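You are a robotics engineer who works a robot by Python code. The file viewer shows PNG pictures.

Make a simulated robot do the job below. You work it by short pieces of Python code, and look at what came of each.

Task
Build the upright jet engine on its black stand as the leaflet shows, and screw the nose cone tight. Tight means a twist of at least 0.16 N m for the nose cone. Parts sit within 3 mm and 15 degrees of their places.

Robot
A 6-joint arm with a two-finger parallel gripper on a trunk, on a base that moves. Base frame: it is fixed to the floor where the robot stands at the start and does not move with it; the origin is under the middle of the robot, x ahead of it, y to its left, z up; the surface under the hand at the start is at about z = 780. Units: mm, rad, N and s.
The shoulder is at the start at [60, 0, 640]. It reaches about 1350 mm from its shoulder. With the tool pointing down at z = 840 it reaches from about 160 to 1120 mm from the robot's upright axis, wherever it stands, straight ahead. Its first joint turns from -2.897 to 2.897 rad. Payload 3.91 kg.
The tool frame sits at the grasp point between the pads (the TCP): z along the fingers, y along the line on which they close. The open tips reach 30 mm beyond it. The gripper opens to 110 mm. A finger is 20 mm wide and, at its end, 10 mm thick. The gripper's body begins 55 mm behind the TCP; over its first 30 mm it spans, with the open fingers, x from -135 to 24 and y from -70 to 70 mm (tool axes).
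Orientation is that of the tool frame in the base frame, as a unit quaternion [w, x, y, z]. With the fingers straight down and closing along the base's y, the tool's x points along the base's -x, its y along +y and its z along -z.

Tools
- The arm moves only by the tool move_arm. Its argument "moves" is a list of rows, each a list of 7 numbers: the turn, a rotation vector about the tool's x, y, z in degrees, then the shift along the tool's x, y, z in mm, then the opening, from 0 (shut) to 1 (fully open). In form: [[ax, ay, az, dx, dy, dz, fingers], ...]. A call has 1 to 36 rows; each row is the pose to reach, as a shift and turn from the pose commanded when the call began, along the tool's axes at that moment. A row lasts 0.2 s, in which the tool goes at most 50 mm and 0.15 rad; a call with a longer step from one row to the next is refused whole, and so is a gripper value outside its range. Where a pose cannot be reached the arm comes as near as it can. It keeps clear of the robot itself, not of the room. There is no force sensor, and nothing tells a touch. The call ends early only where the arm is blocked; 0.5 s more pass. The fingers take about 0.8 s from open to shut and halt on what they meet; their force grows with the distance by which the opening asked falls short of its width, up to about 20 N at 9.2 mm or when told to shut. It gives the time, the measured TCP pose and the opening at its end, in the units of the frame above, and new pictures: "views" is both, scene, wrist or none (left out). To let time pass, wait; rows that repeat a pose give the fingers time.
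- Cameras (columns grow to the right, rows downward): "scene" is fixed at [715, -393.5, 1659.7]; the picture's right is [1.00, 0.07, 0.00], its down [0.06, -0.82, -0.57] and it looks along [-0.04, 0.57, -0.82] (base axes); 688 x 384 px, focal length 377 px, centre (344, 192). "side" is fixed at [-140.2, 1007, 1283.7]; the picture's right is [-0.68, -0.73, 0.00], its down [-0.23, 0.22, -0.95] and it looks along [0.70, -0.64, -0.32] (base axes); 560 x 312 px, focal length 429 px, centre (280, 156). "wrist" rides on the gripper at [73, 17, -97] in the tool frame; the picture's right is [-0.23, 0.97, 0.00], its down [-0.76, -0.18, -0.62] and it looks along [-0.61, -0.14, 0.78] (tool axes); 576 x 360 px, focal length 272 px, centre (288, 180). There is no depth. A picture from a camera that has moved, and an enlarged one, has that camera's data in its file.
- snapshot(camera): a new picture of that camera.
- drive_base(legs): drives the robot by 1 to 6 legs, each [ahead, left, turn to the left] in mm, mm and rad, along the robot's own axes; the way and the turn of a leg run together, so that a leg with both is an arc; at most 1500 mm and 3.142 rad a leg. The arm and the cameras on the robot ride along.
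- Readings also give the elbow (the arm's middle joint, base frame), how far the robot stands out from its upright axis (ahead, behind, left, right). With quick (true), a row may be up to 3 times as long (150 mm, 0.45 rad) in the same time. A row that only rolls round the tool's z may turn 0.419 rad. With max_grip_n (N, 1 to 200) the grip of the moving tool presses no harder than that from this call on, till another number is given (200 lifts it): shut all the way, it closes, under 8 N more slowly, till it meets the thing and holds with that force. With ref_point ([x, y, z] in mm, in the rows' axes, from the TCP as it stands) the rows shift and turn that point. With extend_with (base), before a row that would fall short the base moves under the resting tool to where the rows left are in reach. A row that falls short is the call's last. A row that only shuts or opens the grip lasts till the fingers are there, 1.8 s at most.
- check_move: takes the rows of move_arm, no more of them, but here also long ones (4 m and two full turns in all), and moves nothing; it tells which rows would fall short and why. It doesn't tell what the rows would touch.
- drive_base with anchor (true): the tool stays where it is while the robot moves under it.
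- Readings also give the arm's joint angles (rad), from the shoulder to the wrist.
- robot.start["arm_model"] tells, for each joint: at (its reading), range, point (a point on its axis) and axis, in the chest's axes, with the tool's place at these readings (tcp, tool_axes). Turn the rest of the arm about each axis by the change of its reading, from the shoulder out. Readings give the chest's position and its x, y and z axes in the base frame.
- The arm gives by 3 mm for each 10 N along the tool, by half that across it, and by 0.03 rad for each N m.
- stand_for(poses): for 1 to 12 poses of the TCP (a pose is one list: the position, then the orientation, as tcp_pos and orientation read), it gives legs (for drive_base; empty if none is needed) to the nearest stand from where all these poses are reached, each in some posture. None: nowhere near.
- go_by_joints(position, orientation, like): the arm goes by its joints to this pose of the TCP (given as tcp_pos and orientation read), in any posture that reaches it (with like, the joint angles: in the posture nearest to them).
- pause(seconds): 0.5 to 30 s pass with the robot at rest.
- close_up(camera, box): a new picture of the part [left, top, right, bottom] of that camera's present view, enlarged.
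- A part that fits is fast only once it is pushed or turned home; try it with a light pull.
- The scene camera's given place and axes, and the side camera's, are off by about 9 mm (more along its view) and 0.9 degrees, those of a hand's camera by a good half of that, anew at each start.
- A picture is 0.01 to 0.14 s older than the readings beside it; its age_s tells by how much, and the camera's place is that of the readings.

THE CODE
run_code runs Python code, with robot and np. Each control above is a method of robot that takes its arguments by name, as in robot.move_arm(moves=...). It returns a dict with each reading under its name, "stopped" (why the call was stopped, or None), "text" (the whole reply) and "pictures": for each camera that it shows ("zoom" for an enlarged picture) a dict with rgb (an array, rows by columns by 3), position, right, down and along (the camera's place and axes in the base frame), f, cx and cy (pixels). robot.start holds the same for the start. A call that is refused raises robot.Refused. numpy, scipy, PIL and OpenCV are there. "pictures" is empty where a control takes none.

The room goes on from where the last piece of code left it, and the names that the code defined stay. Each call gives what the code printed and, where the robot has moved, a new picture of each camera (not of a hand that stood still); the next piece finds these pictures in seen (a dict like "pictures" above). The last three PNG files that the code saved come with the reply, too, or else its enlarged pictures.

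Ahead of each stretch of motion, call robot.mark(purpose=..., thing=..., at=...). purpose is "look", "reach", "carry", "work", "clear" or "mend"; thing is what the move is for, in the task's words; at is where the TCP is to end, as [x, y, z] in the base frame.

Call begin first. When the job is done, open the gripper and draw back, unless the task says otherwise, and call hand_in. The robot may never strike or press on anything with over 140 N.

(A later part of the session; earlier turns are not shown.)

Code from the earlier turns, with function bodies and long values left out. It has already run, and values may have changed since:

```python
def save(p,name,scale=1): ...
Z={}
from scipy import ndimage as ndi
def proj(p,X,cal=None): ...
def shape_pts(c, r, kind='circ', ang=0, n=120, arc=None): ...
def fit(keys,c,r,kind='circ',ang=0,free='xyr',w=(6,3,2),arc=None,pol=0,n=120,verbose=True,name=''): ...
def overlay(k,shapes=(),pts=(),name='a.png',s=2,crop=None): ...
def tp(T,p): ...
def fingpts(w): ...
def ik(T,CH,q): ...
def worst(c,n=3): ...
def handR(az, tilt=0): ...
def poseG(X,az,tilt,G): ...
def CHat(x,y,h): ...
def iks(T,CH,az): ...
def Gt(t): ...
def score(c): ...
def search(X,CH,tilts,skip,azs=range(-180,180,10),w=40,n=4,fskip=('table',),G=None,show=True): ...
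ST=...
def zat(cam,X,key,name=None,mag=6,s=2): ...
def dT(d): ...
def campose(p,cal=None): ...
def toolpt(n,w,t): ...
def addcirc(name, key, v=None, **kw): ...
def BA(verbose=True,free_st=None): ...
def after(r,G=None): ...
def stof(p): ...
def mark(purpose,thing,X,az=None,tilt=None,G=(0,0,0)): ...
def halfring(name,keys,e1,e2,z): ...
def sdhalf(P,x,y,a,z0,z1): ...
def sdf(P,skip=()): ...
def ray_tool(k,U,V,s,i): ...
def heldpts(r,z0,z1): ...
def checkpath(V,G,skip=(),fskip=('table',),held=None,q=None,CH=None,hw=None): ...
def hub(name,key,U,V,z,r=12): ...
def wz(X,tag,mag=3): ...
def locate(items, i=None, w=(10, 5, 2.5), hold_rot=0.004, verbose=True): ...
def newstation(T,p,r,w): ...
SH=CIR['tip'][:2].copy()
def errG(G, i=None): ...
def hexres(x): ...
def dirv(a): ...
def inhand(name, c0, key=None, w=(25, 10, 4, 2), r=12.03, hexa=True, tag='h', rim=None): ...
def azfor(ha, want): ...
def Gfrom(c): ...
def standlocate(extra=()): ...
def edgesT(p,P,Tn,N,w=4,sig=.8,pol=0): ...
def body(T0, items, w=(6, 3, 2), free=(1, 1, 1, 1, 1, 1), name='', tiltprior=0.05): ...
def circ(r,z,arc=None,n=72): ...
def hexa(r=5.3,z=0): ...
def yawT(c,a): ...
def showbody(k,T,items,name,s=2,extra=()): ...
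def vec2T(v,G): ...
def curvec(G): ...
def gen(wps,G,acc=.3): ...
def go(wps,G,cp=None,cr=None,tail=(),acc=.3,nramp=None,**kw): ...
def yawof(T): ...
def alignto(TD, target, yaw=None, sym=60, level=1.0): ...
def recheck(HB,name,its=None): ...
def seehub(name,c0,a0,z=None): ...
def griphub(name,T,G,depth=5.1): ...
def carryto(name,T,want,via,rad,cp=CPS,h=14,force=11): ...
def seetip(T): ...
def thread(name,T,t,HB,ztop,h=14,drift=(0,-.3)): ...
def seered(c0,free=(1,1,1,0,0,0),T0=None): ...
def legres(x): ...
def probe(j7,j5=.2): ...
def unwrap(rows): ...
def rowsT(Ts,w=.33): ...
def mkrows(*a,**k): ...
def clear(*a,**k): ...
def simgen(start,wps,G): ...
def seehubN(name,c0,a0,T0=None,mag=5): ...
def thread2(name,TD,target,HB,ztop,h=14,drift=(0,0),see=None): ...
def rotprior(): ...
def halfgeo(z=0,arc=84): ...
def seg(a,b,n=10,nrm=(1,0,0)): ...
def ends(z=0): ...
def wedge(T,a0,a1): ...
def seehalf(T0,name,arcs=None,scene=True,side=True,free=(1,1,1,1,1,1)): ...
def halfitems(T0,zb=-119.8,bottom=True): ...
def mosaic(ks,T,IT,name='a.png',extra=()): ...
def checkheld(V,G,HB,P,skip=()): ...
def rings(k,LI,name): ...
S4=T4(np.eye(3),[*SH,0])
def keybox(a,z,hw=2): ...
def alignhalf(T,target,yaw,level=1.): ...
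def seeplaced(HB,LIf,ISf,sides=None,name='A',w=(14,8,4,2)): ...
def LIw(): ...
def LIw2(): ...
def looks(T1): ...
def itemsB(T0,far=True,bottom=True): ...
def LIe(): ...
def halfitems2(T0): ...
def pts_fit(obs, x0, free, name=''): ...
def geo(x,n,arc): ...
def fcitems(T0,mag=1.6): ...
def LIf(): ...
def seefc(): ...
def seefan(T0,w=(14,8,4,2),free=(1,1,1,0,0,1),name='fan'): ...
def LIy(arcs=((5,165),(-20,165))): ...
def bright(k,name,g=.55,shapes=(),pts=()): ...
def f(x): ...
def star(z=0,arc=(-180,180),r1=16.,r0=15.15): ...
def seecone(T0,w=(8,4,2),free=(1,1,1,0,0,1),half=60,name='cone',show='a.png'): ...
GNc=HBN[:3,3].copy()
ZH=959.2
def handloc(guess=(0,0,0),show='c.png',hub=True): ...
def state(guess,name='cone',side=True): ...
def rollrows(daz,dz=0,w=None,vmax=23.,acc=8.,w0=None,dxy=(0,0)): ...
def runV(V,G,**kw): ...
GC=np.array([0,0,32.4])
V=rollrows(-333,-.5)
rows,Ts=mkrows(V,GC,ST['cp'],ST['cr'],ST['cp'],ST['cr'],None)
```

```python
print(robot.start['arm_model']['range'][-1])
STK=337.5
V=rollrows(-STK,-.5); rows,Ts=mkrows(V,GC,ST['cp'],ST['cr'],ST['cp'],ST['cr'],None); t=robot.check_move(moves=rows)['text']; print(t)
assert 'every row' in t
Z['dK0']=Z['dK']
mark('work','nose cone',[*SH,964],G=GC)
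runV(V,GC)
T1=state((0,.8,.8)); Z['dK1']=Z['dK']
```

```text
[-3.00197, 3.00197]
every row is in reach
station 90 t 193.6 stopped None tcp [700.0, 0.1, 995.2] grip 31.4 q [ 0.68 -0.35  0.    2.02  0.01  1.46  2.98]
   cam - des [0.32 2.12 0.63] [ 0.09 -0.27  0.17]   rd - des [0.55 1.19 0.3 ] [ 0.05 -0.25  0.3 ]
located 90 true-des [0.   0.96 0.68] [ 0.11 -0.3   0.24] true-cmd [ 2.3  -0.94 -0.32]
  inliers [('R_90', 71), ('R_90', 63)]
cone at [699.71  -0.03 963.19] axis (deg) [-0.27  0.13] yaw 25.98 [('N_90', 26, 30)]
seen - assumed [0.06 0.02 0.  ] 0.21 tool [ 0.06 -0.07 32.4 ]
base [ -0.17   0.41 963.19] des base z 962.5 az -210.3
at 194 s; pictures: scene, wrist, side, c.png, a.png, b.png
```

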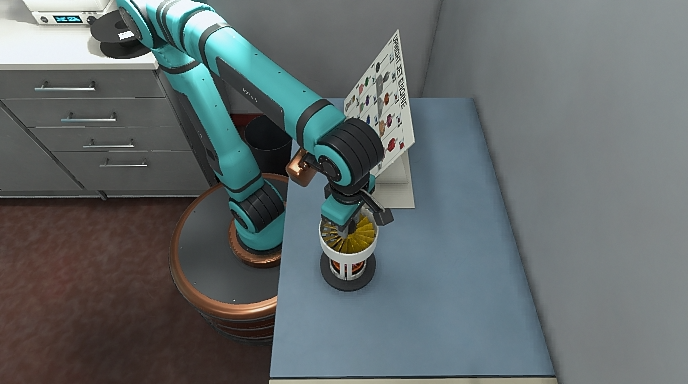

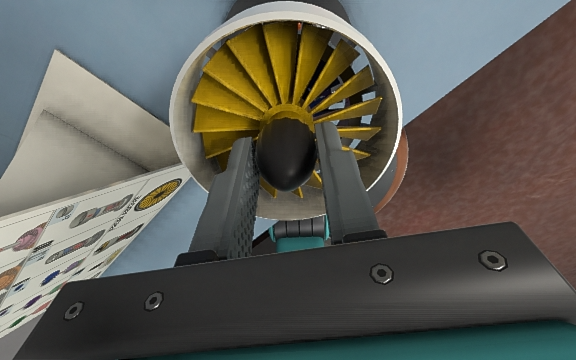

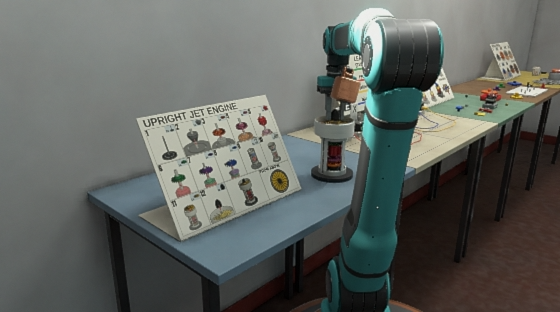

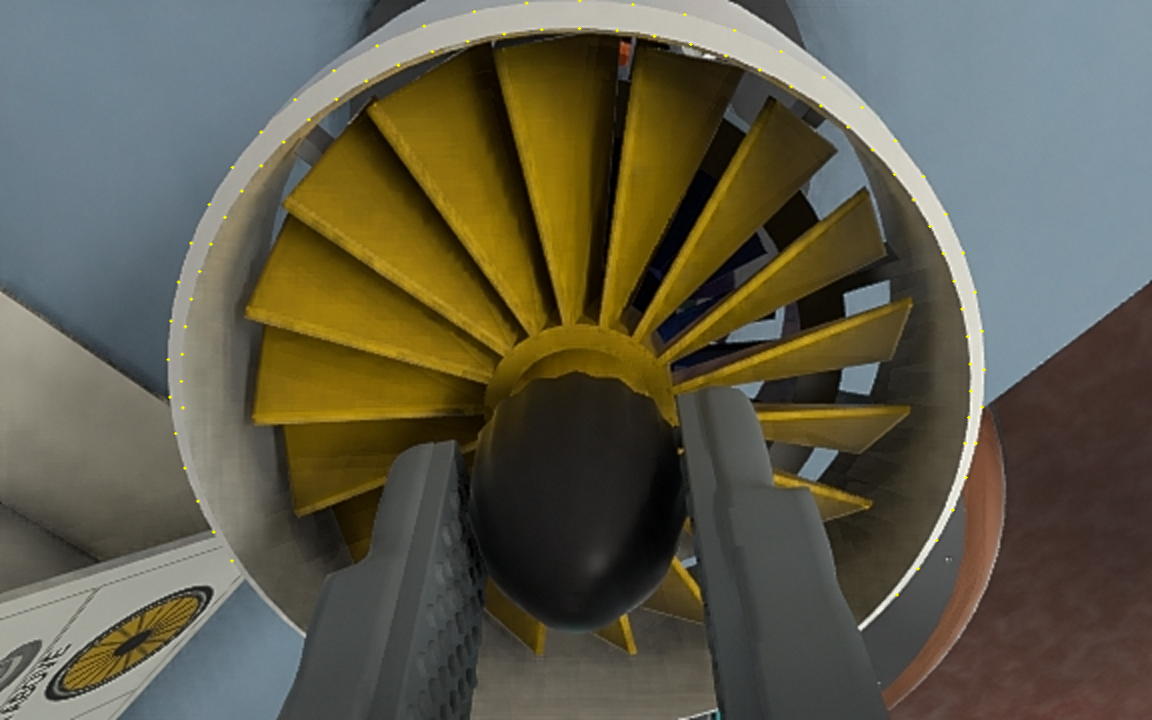

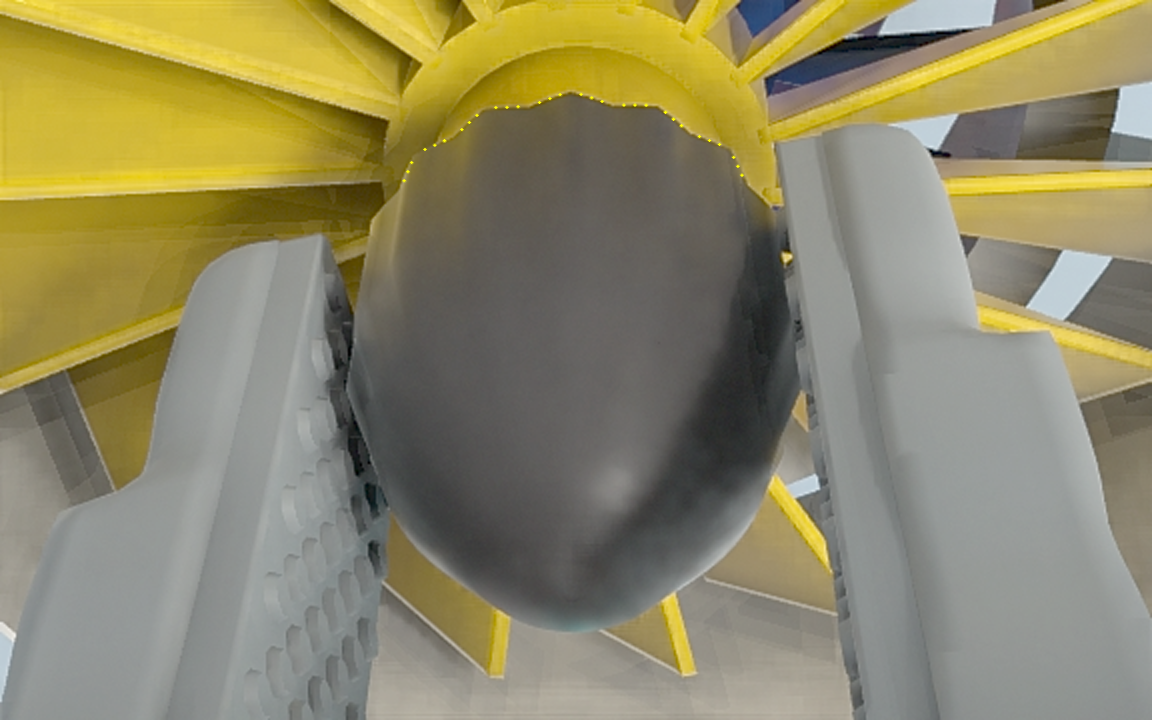

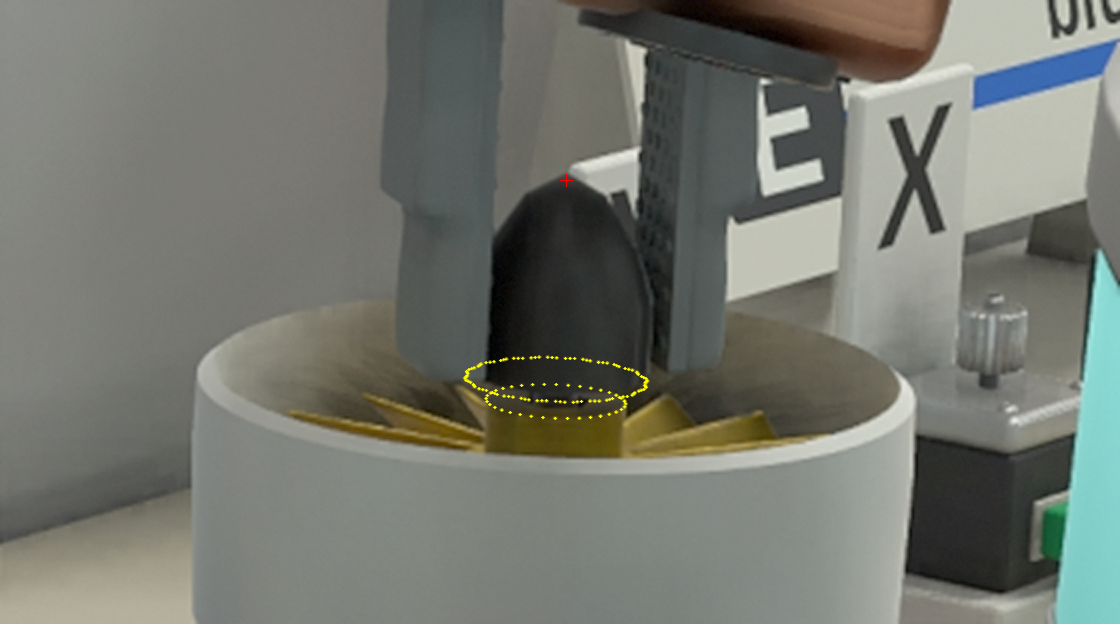

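```python
def regrip(daz=STK,dz=0,force=11):
    b=curvec(GC); b[5]=40
    ST_w=ST['w']; V=np.vstack([b,rollrows(daz,dz,w=40)])
    runV(V,GC); go([],GC,tail=[0],max_grip_n=force)
def apex():
    k='ap%d'%ST['i']; zat('side',np.r_[SH,975],k,mag=9); return k
mark('work','nose cone',[*SH,963],G=GC)
regrip(dz=.9)
T2=state((0,.8,-.3),side=False)
runV(rollrows(-STK,-1.7),GC)
T1=state((0,.8,.3)); Z['dK2']=Z['dK']
```

```text
station 91 t 198.4 stopped None tcp [699.7, 0.3, 995.8] grip 40.3 q [ 0.68 -0.35  0.    2.03  0.01  1.46 -2.91]
   cam - des [-0.68  1.09 -0.37] [-0.01 -0.31  0.24]   rd - des [0.25 1.39 0.  ] [ 0.15 -0.46  0.36]
station 92 t 199.4 stopped None tcp [699.0, 0.5, 995.1] grip 30.9 q [ 0.68 -0.35  0.    2.03  0.01  1.46 -2.91]
   cam - des [1.4  1.09 0.2 ] [ 0.15 -0.33  0.36]   rd - des [-0.45  1.59 -0.7 ] [ 0.   -0.26  0.36]
located 92 true-des [ 0.03  1.19 -0.44] [ 0.12 -0.36  0.36] true-cmd [ 2.33 -0.71 -1.44]
  inliers [('R_92', 72), ('R_92', 62)]
cone at [699.75   0.15 962.96] axis (deg) [-0.24  0.09] yaw 3.21 [('N_92', 27, 30)]
seen - assumed [ 0.04 -0.01  0.  ] -0.18 tool [ 0.05 -0.05 32.4 ]
base [ -0.13   0.6  962.96] des base z 963.4 az 127.2
station 93 t 203.6 stopped None tcp [700.1, 0.5, 994.2] grip 30.9 q [ 0.68 -0.35  0.    2.03  0.01  1.46  2.99]
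   cam - des [-0.44  0.42  0.15] [ 0.1  -0.36 -0.04]   rd - des [0.65 1.59 0.1 ] [ 0.05 -0.25 -0.06]
located 93 true-des [-0.02  1.   -0.28] [ 0.06 -0.36 -0.05] true-cmd [ 2.28 -0.9  -1.28]
  inliers [('R_93', 72), ('R_93', 64)]
cone at [699.51   0.15 961.42] axis (deg) [-0.33  0.18] yaw 25.92 [('N_93', 25, 30)]
seen - assumed [-0.16  0.2   0.  ] 0.44 tool [-0.22 -0.12 32.4 ]
base [ -0.38   0.59 961.42] des base z 961.7 az -210.3
at 204 s; pictures: scene, wrist, side, c.png, a.png, b.png
```

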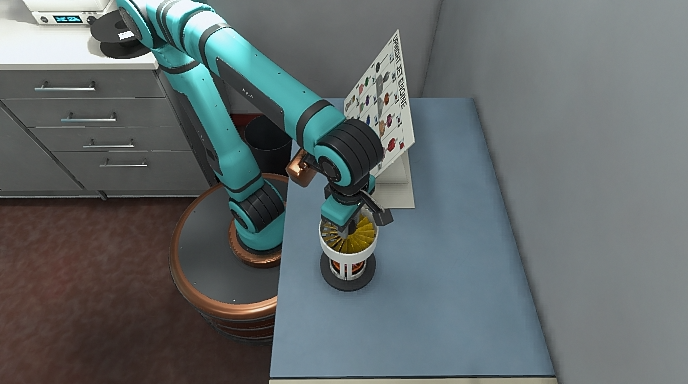

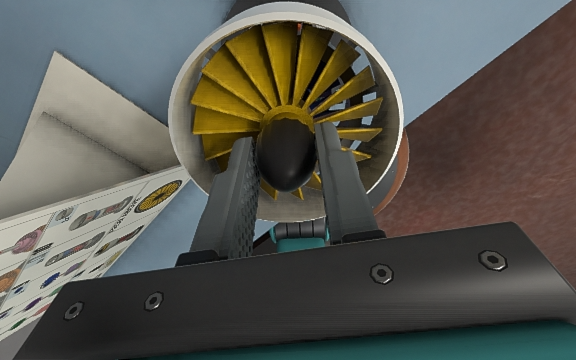

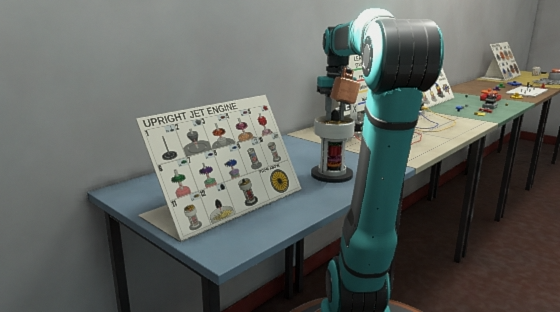

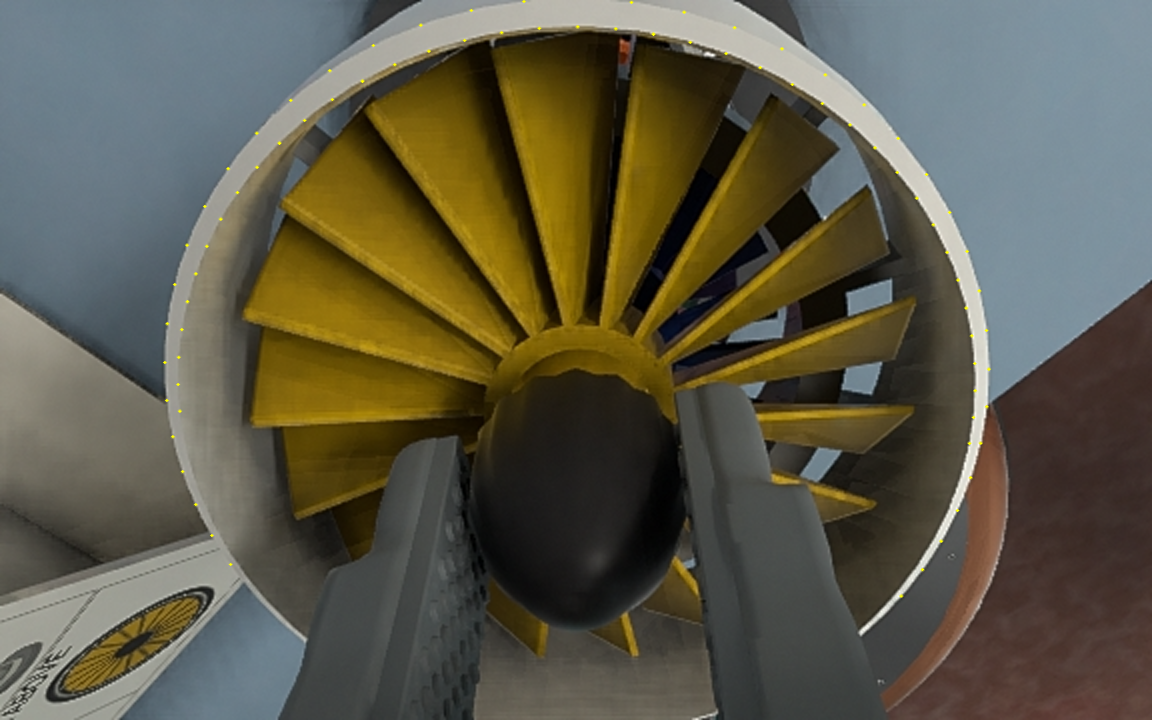

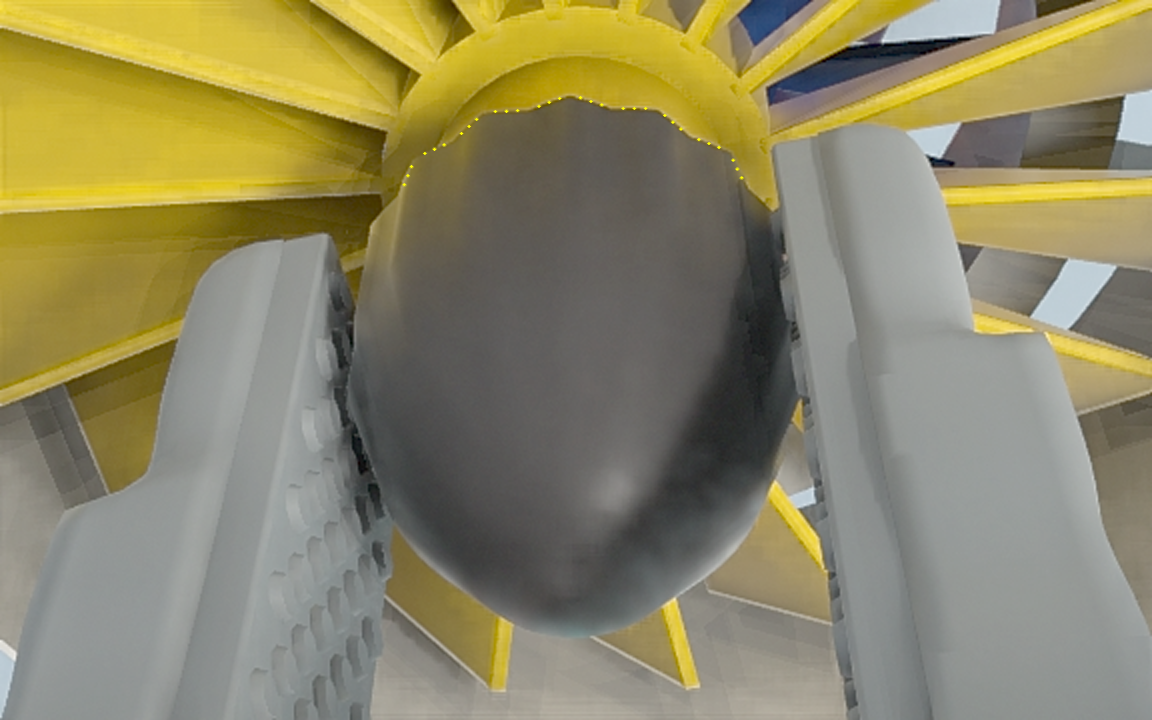

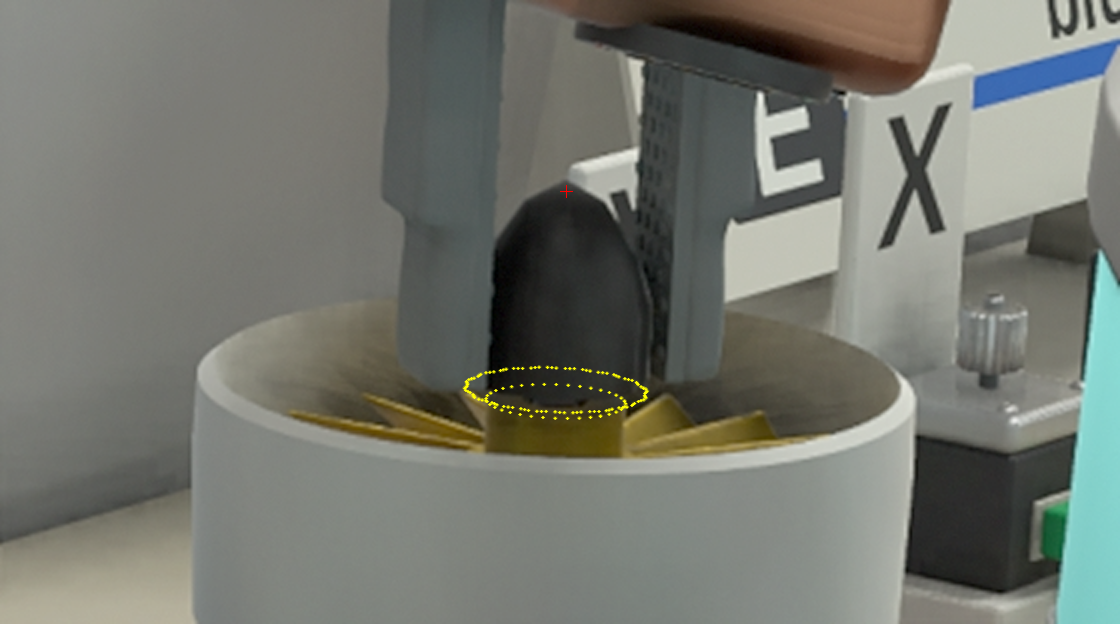

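```python
def apexz(k):
    # height of the cone's apex from its dark silhouette in the side picture
    p=Z[k]; g=p['rgb'].astype(float).mean(2); u=proj(p,np.r_[SH,997]); ys=[]
    cols=np.arange(int(u[0])+2,int(u[0])+14)
    for c in cols:
        col=g[int(u[1])-22:int(u[1])+25,c]; d=np.diff(ndi.gaussian_filter1d(col,.8)); i=d.argmin(); ys.append(int(u[1])-22+i+1+.5*(d[i-1]-d[i+1])/(d[i-1]-2*d[i]+d[i+1]))
    m=np.polyfit(cols+.5-u[0],ys,1); sc=u[1]-proj(p,np.r_[SH,998])[1]
    return 997+(u[1]-m[1])/sc
print([round(apexz(k),2) for k in ('dK0','dK1','dK2')])
regrip(dz=.5)
runV(rollrows(-STK,-1.3),GC)
T1=state((0,.9,-.2)); Z['dK3']=Z['dK']; print([round(apexz(k),2) for k in ('dK0','dK1','dK2','dK3')])
```

```text
[np.float64(1000.72), np.float64(999.5), np.float64(998.21)]
station 94 t 208.1 stopped None tcp [698.9, -0.2, 993.7] grip 39.7 q [ 0.69 -0.35  0.    2.03  0.01  1.46 -2.91]
   cam - des [ 0.28  0.66 -1.01] [ 0.25 -0.2   0.37]   rd - des [-0.55  0.89 -0.9 ] [ 0.41 -0.2   0.36]
station 95 t 208.8 stopped None tcp [699.9, -0.2, 994.1] grip 31.2 q [ 0.68 -0.35  0.    2.03  0.01  1.46 -2.91]
   cam - des [-0.17  1.56 -1.26] [ 0.26 -0.13  0.39]   rd - des [ 0.45  0.89 -0.5 ] [ 0.46 -0.1   0.36]
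station 96 t 212.8 stopped None tcp [700.0, -0.7, 993.7] grip 31.2 q [ 0.68 -0.35  0.    2.03  0.    1.46  2.99]
   cam - des [-0.81  1.22 -0.61] [-0.12 -0.22  0.11]   rd - des [0.55 0.39 0.4 ] [ 0.    0.   -0.06]
located 96 true-des [ 0.17  1.05 -0.59] [-0.06 -0.21  0.03] true-cmd [ 2.47 -0.85 -1.59]
  inliers [('R_96', 72), ('R_96', 64)]
cone at [699.65   0.19 960.31] axis (deg) [-0.18  0.29] yaw 26.13 [('N_96', 24, 30)]
seen - assumed [-0.12  0.25  0.  ] 0.57 tool [-0.21 -0.18 32.4 ]
base [ -0.24   0.63 960.31] des base z 960.9 az -210.3
[np.float64(1000.72), np.float64(999.5), np.float64(998.21), np.float64(997.04)]
at 213 s; pictures: scene, wrist, side, c.png, a.png, b.png
```

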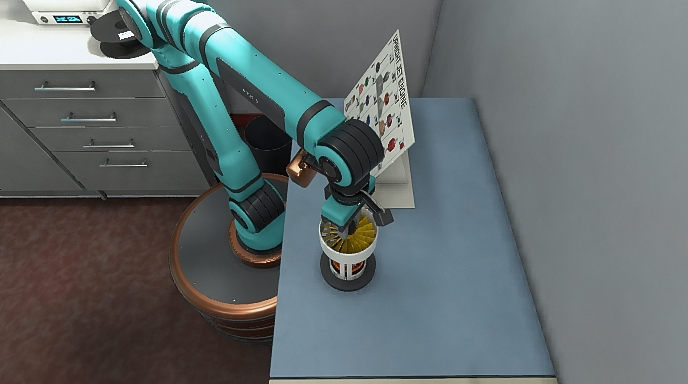

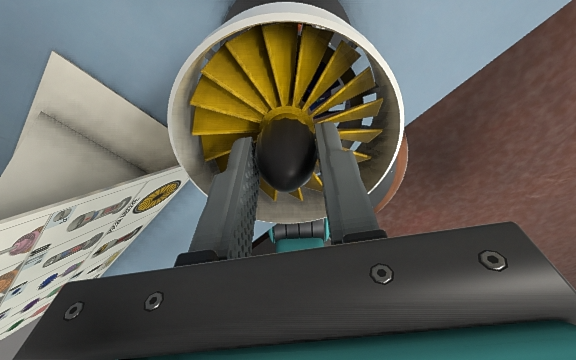

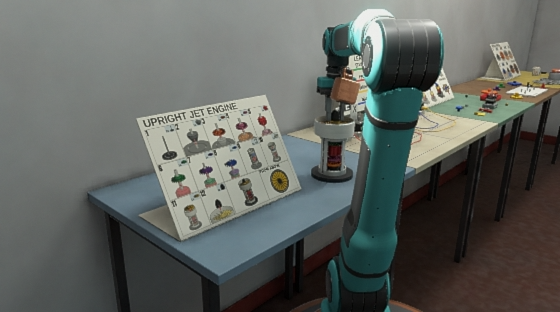

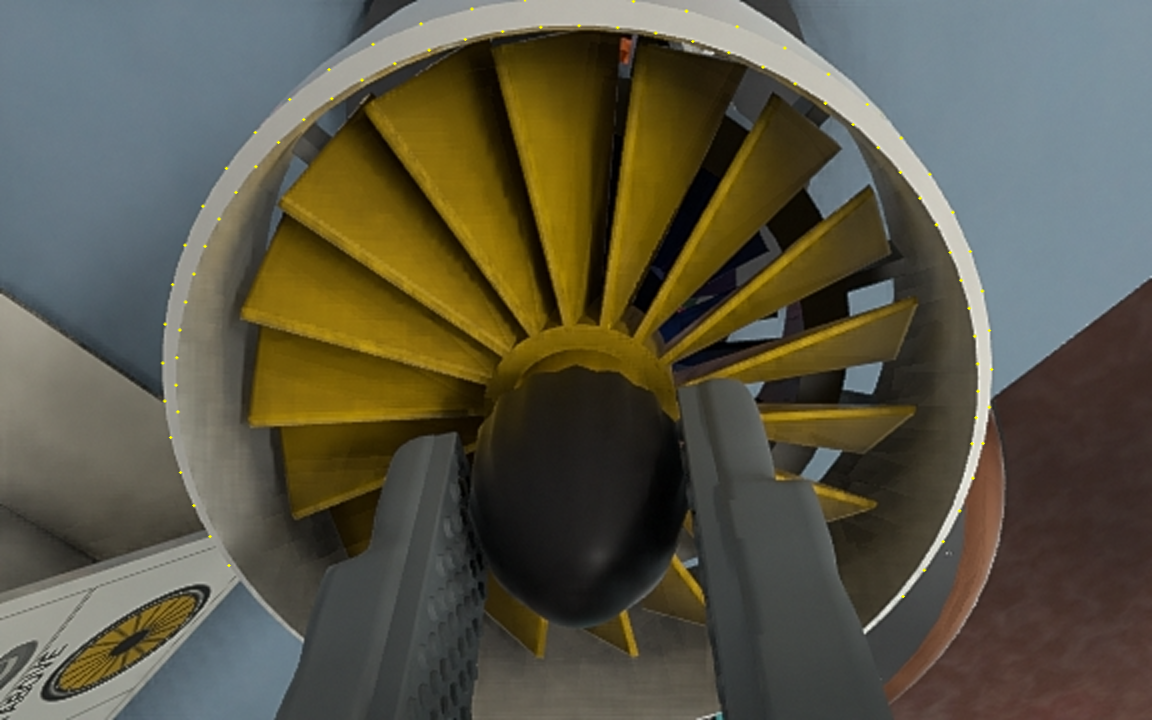

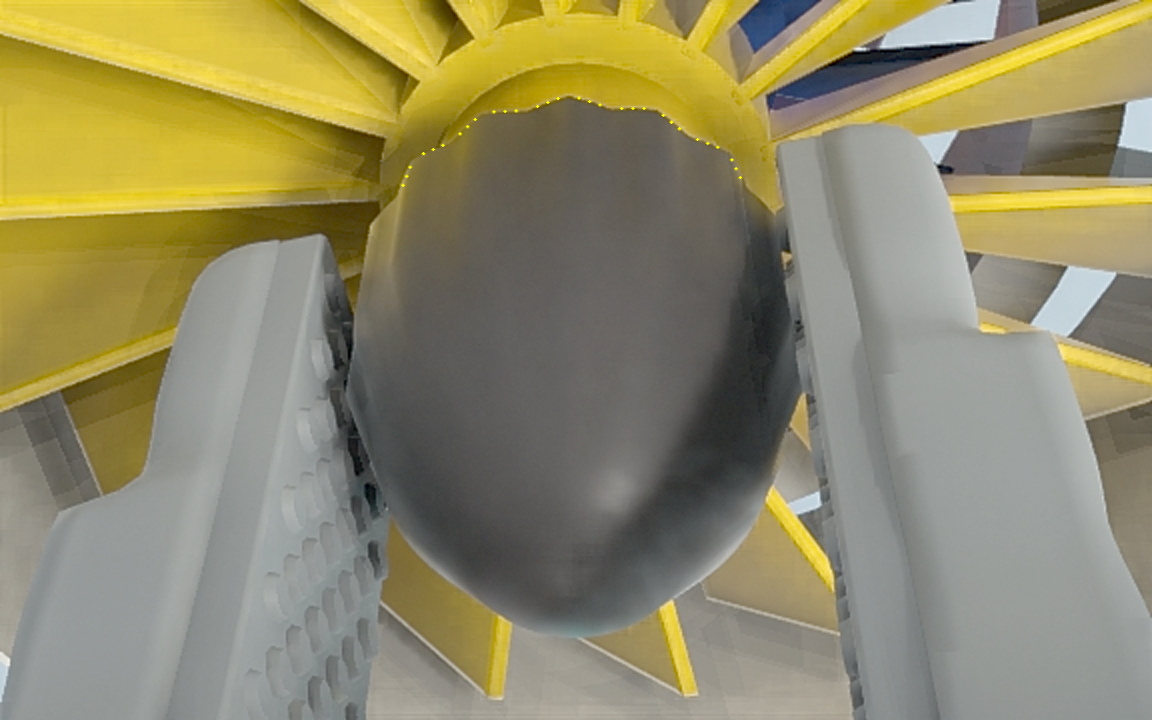

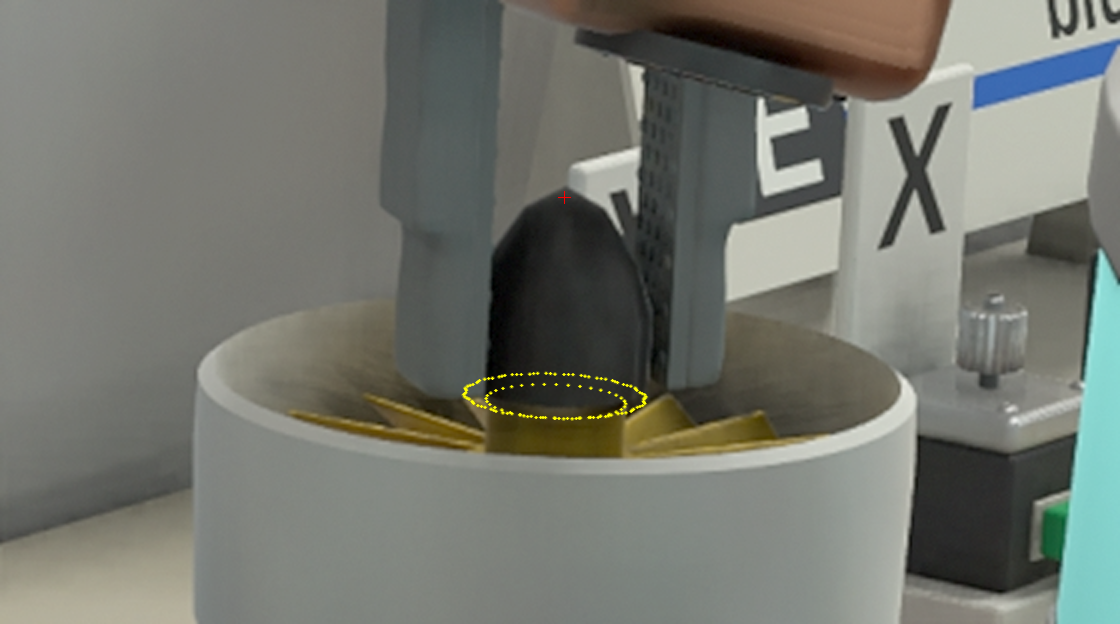

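```python
regrip(dz=.3)
runV(rollrows(-STK,-1.3),GC)
T1=state((0,.9,-.4)); Z['dK4']=Z['dK']; print([round(float(apexz(k)),2) for k in ('dK0','dK1','dK2','dK3','dK4')])
zat('side',np.r_[SH,962],'dG',mag=24); bright('dG','c.png',.5)
```

```text
station 97 t 217.2 stopped None tcp [698.3, -0.8, 994.4] grip 40.4 q [ 0.69 -0.35  0.    2.03  0.01  1.46 -2.91]
   cam - des [-0.61  0.33 -0.67] [ 0.18 -0.34  0.39]   rd - des [-1.15  0.29  0.8 ] [ 0.21 -0.36  0.26]
station 98 t 218.0 stopped None tcp [698.9, 0.5, 993.7] grip 31.2 q [ 0.68 -0.35  0.    2.03  0.01  1.46 -2.91]
   cam - des [ 1.72  1.85 -0.1 ] [ 0.12 -0.28  0.36]   rd - des [-0.55  1.59  0.1 ] [ 0.15 -0.2   0.36]
station 99 t 222.0 stopped None tcp [700.2, -0.8, 991.0] grip 31.2 q [ 0.68 -0.35  0.    2.03  0.    1.46  2.99]
   cam - des [ 0.44  2.77 -0.36] [-0.04 -0.24  0.08]   rd - des [ 0.75  0.29 -1.3 ] [-0.17 -0.19 -0.06]
located 99 true-des [ 0.63  0.83 -0.61] [-0.07 -0.25  0.01] true-cmd [ 2.93 -1.07 -1.61]
  inliers [('R_99', 72), ('R_99', 63)]
cone at [699.69   0.14 959.29] axis (deg) [-0.22  0.31] yaw 25.58 [('N_99', 23, 30)]
seen - assumed [-0.55  0.42  0.  ] 0.03 tool [-0.67 -0.11 32.4 ]
base [ -0.19   0.58 959.29] des base z 959.9 az -210.3
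[1000.72, 999.5, 998.21, 997.04, 995.83]
at 222 s; pictures: scene, wrist, side, a.png, b.png, c.png
```

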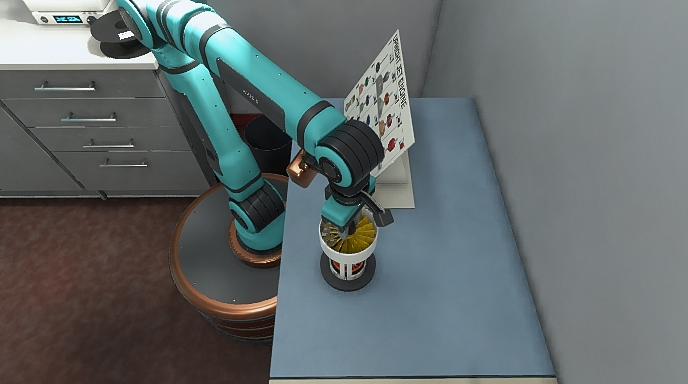

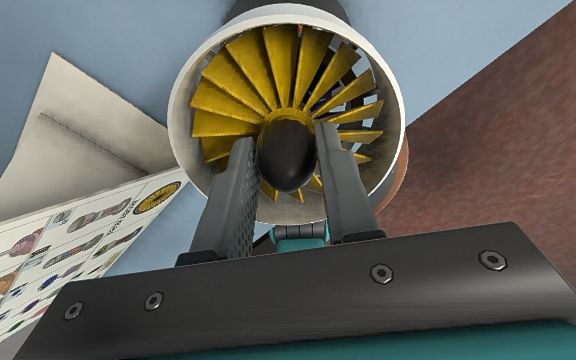

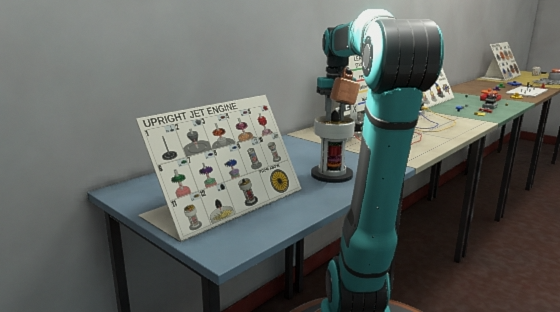

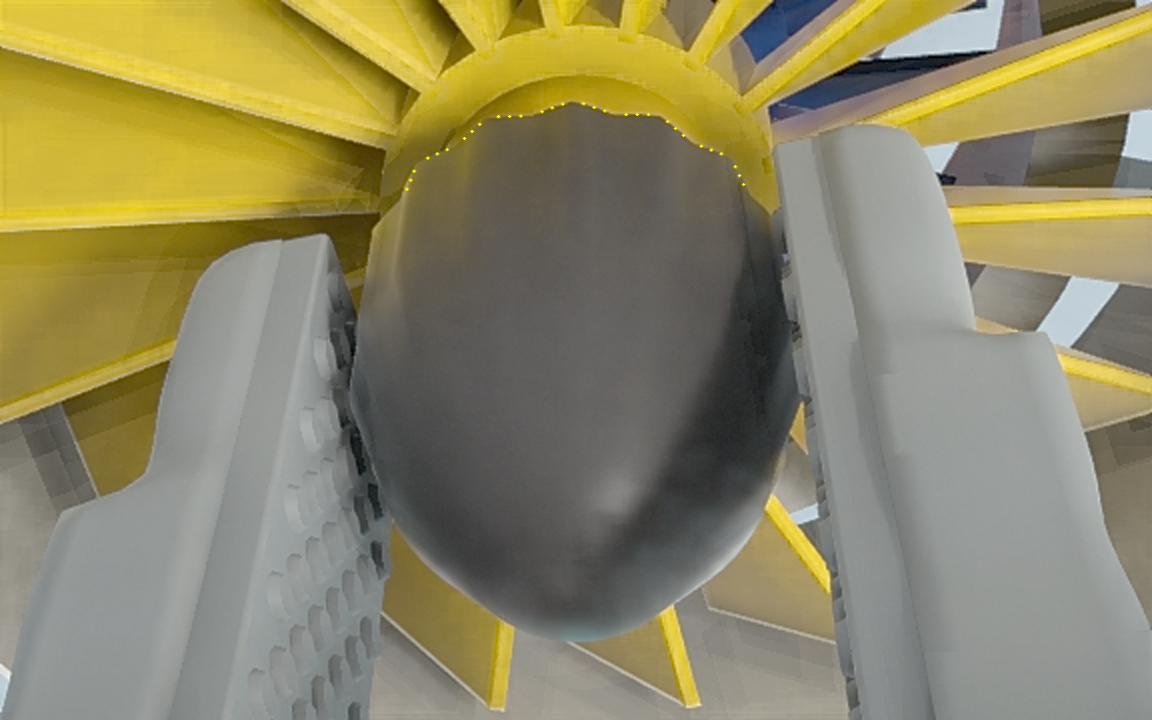

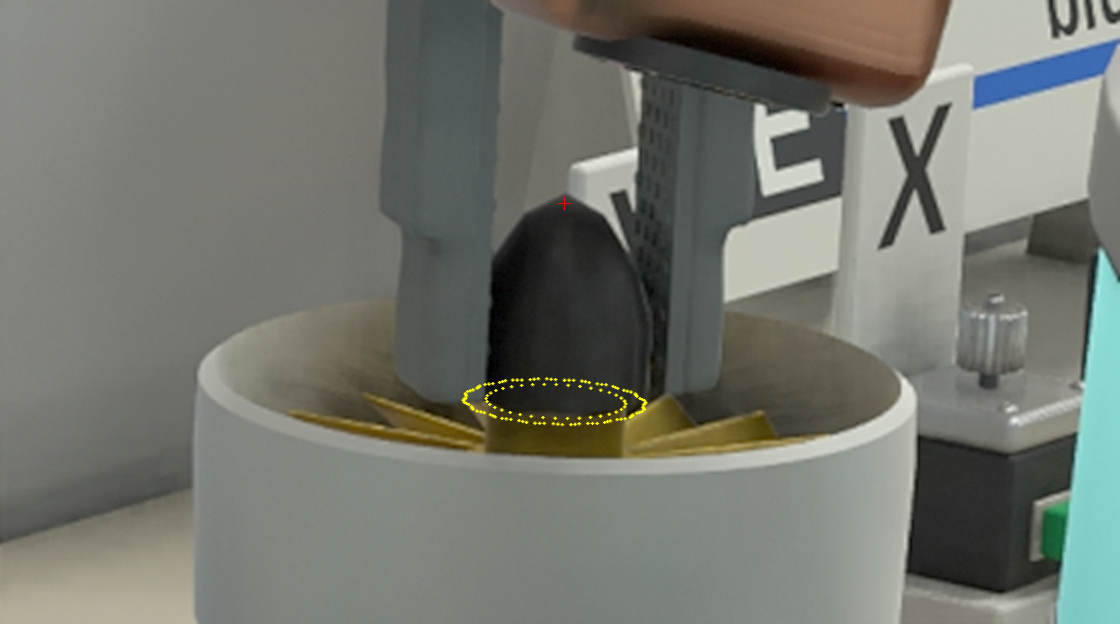

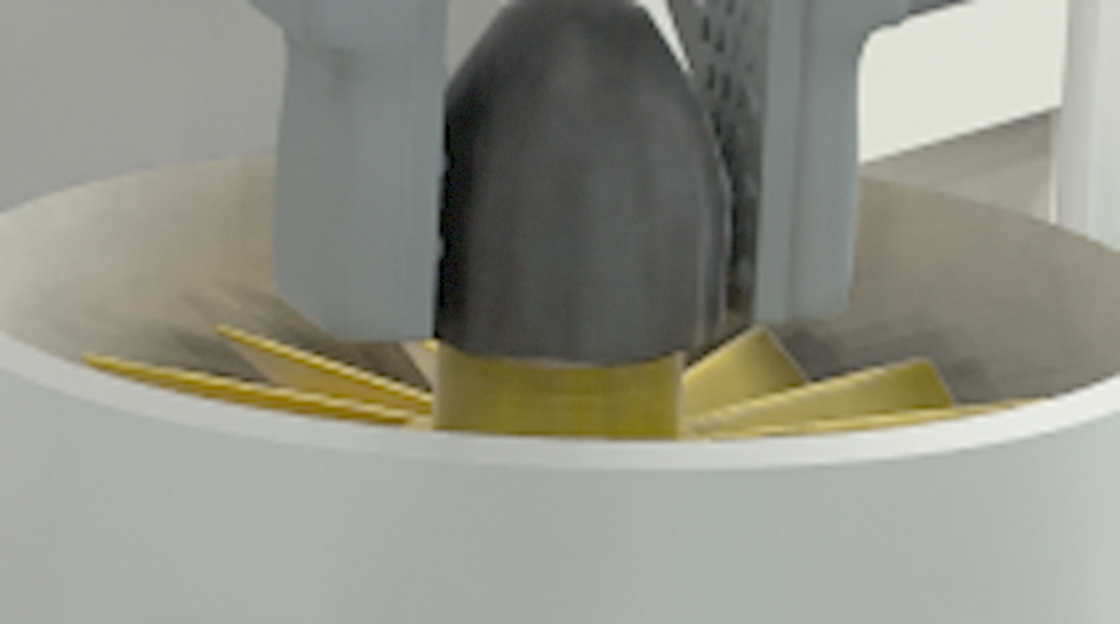

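```python
kz='dK0'
hb=fit([kz],[SH[0]+.3,SH[1]+.25,ZH],12.03,free='z',w=(2.5,1.5),arc=(70,190),name='hub top front edge')
for kz,z0 in (('dK0',965.4),('dK1',964.2),('dK2',963),('dK3',961.8),('dK4',960.6),('dG',960.6)):
    f=fit([kz],[SH[0],SH[1],z0],15.8,free='z',w=(2.5,1.5) if kz!='dG' else (6,3),arc=(105,165),pol=1,name=kz+' cone base')
p=dict(Z['dK0']); p['rgb']=(np.clip((p['rgb']/255.)**.5,0,1)*255).astype(np.uint8)
overlay(p,[shape_pts(hb['c'],12.03,'circ',0,24)[0]],name='a.png',s=6,crop=(1300,950,2050,1400))
```

```text
hub top front edge circ {'x': 700.18, 'y': -0.19, 'z': 959.31, 'r': 12.03, 'a': 0.0} inl 120 / 120 med 0.13
dK0 cone base circ {'x': 699.88, 'y': -0.44, 'z': 965.6, 'r': 15.8, 'a': 0.0} inl 77 / 102 med 0.31
dK1 cone base circ {'x': 699.88, 'y': -0.44, 'z': 964.54, 'r': 15.8, 'a': 0.0} inl 76 / 79 med 0.26
dK2 cone base circ {'x': 699.88, 'y': -0.44, 'z': 962.42, 'r': 15.8, 'a': 0.0} inl 39 / 50 med 0.39
dK3 cone base circ {'x': 699.88, 'y': -0.44, 'z': 962.06, 'r': 15.8, 'a': 0.0} inl 85 / 85 med 0.14
dK4 cone base circ {'x': 699.88, 'y': -0.44, 'z': 960.89, 'r': 15.8, 'a': 0.0} inl 73 / 119 med 0.44
dG cone base circ {'x': 699.88, 'y': -0.44, 'z': 960.6, 'r': 15.8, 'a': 0.0} inl 21 / 115 med 1.57
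at 222 s; pictures: a.png
```

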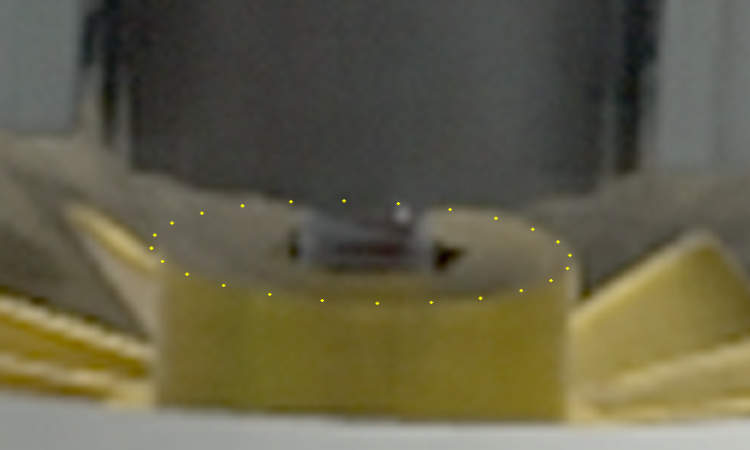

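```python
regrip(dz=.4)
runV(rollrows(-STK,-1.25),GC)
T1=state((.3,.9,-.4)); Z['dK5']=Z['dK']; print([round(float(apexz(k)),2) for k in ('dK0','dK1','dK2','dK3','dK4','dK5')])
```

```text
station 100 t 226.4 stopped None tcp [700.3, -0.4, 992.9] grip 39.9 q [ 0.69 -0.35  0.    2.03  0.01  1.46 -2.91]
   cam - des [ 0.59  0.91 -1.08] [ 0.16 -0.31  0.35]   rd - des [0.85 0.69 0.2 ] [ 0.15 -0.46  0.36]
station 101 t 227.3 stopped None tcp [699.9, 0.4, 991.5] grip 30.8 q [ 0.68 -0.35  0.    2.03  0.01  1.46 -2.91]
   cam - des [ 0.14  1.33 -0.35] [ 0.16 -0.26  0.32]   rd - des [ 0.45  1.49 -1.2 ] [ 0.1  -0.31  0.36]
station 102 t 231.4 stopped None tcp [699.6, 0.2, 991.9] grip 31.2 q [ 0.68 -0.35  0.    2.04  0.01  1.45  2.98]
   cam - des [-0.45  1.05 -0.33] [ 0.04 -0.33  0.25]   rd - des [0.15 1.29 0.45] [-0.03 -0.11  0.42]
located 102 true-des [ 0.1   0.92 -0.62] [ 0.03 -0.37  0.33] true-cmd [ 2.4  -0.98 -1.62]
  inliers [('R_102', 72), ('R_102', 61)]
cone at [699.37   0.19 958.43] axis (deg) [-0.33  0.22] yaw 22.88 [('N_102', 23, 30)]
seen - assumed [-0.42  0.33  0.  ] -2.98 tool [-0.51 -0.1  32.4 ]
base [ -0.51   0.63 958.43] des base z 959.05 az -210.3
[1000.72, 999.5, 998.21, 997.04, 995.83, 995.96]
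at 231 s; pictures: scene, wrist, side, c.png, a.png, b.png
```

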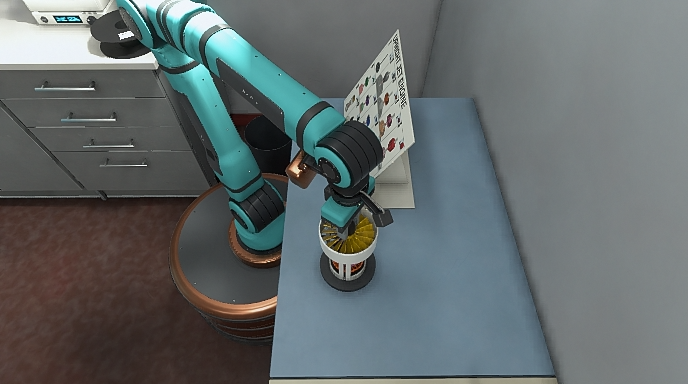

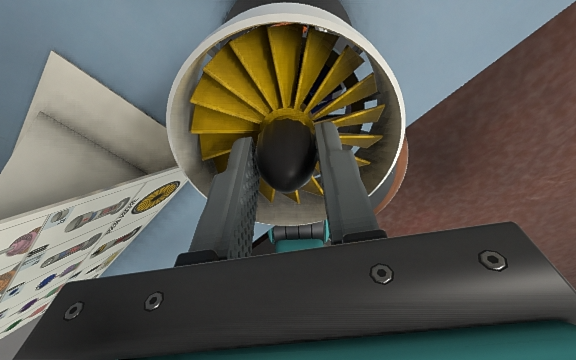

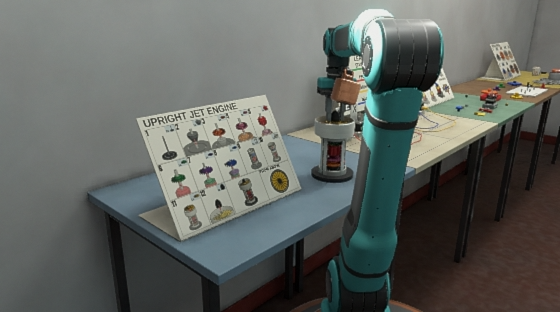

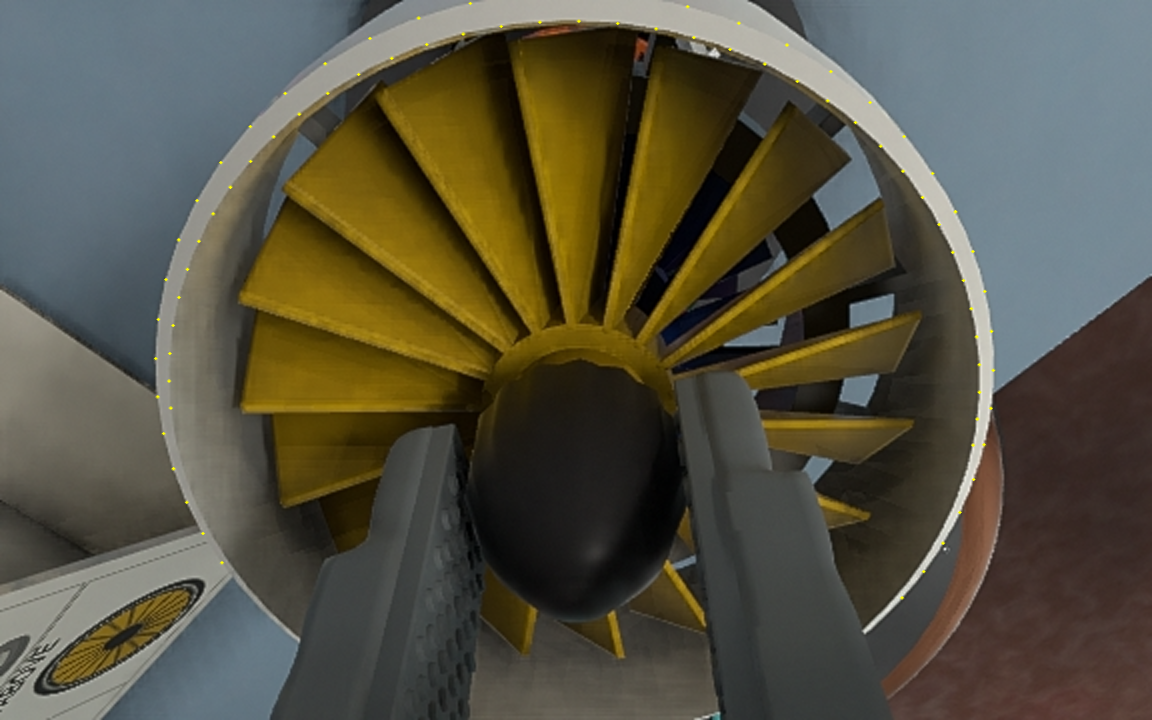

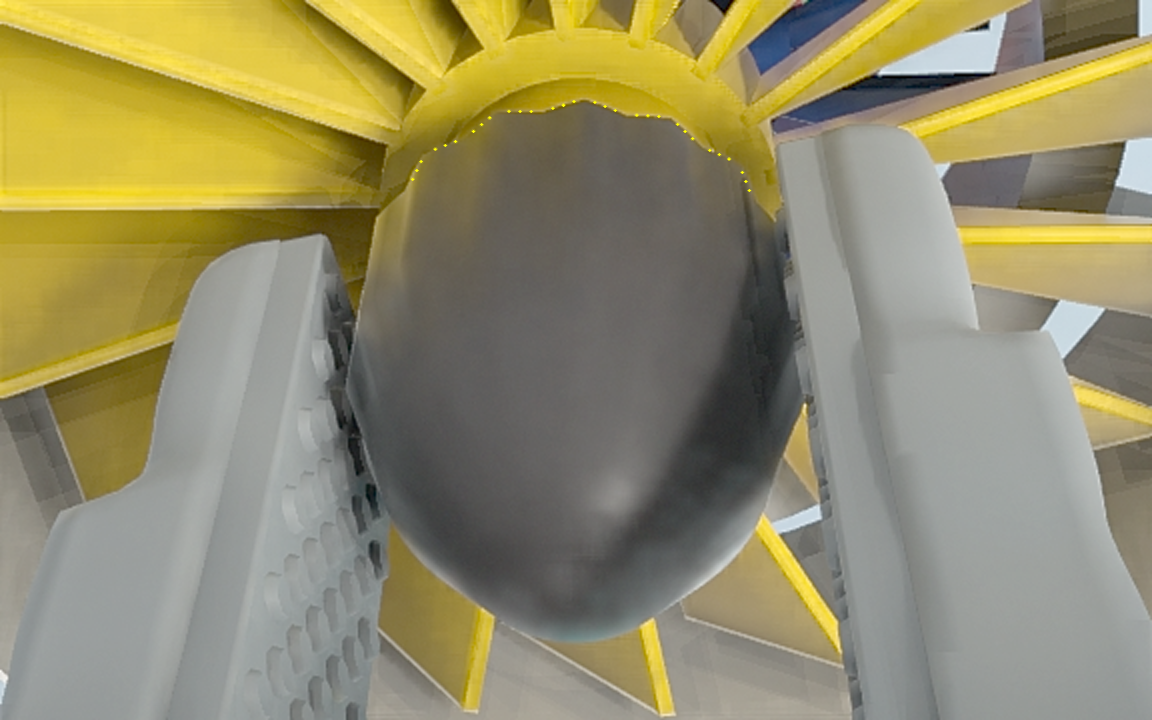

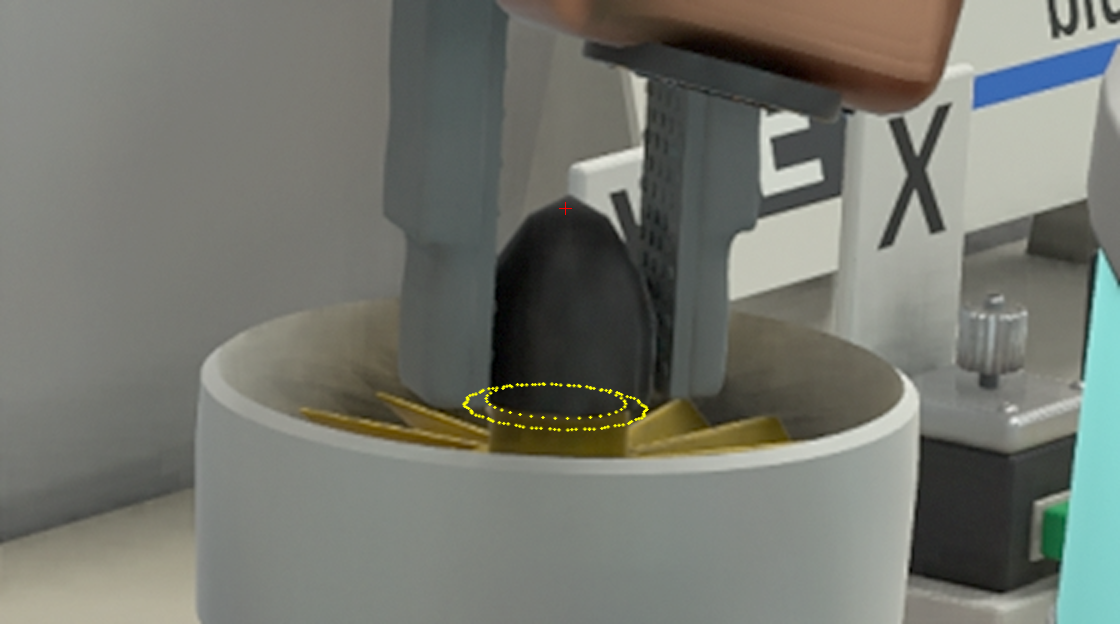

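```python
zat('scene',np.r_[SH,830],'sS',mag=6); overlay('sS',[tp(S4,circ(68,793.25,n=90)[0]),keybox(267,798,1)],name='a.png')
zat('side',np.r_[SH,870],'dS',mag=3.6); overlay('dS',[tp(S4,circ(68,793.25,n=60)[0]),keybox(87,798,1)],name='b.png')
zat('scene',np.r_[SH,950],'sK2',mag=6); save(Z['sK2'],'c.png',2)
```

```text
at 231 s; pictures: a.png, b.png, c.png
```

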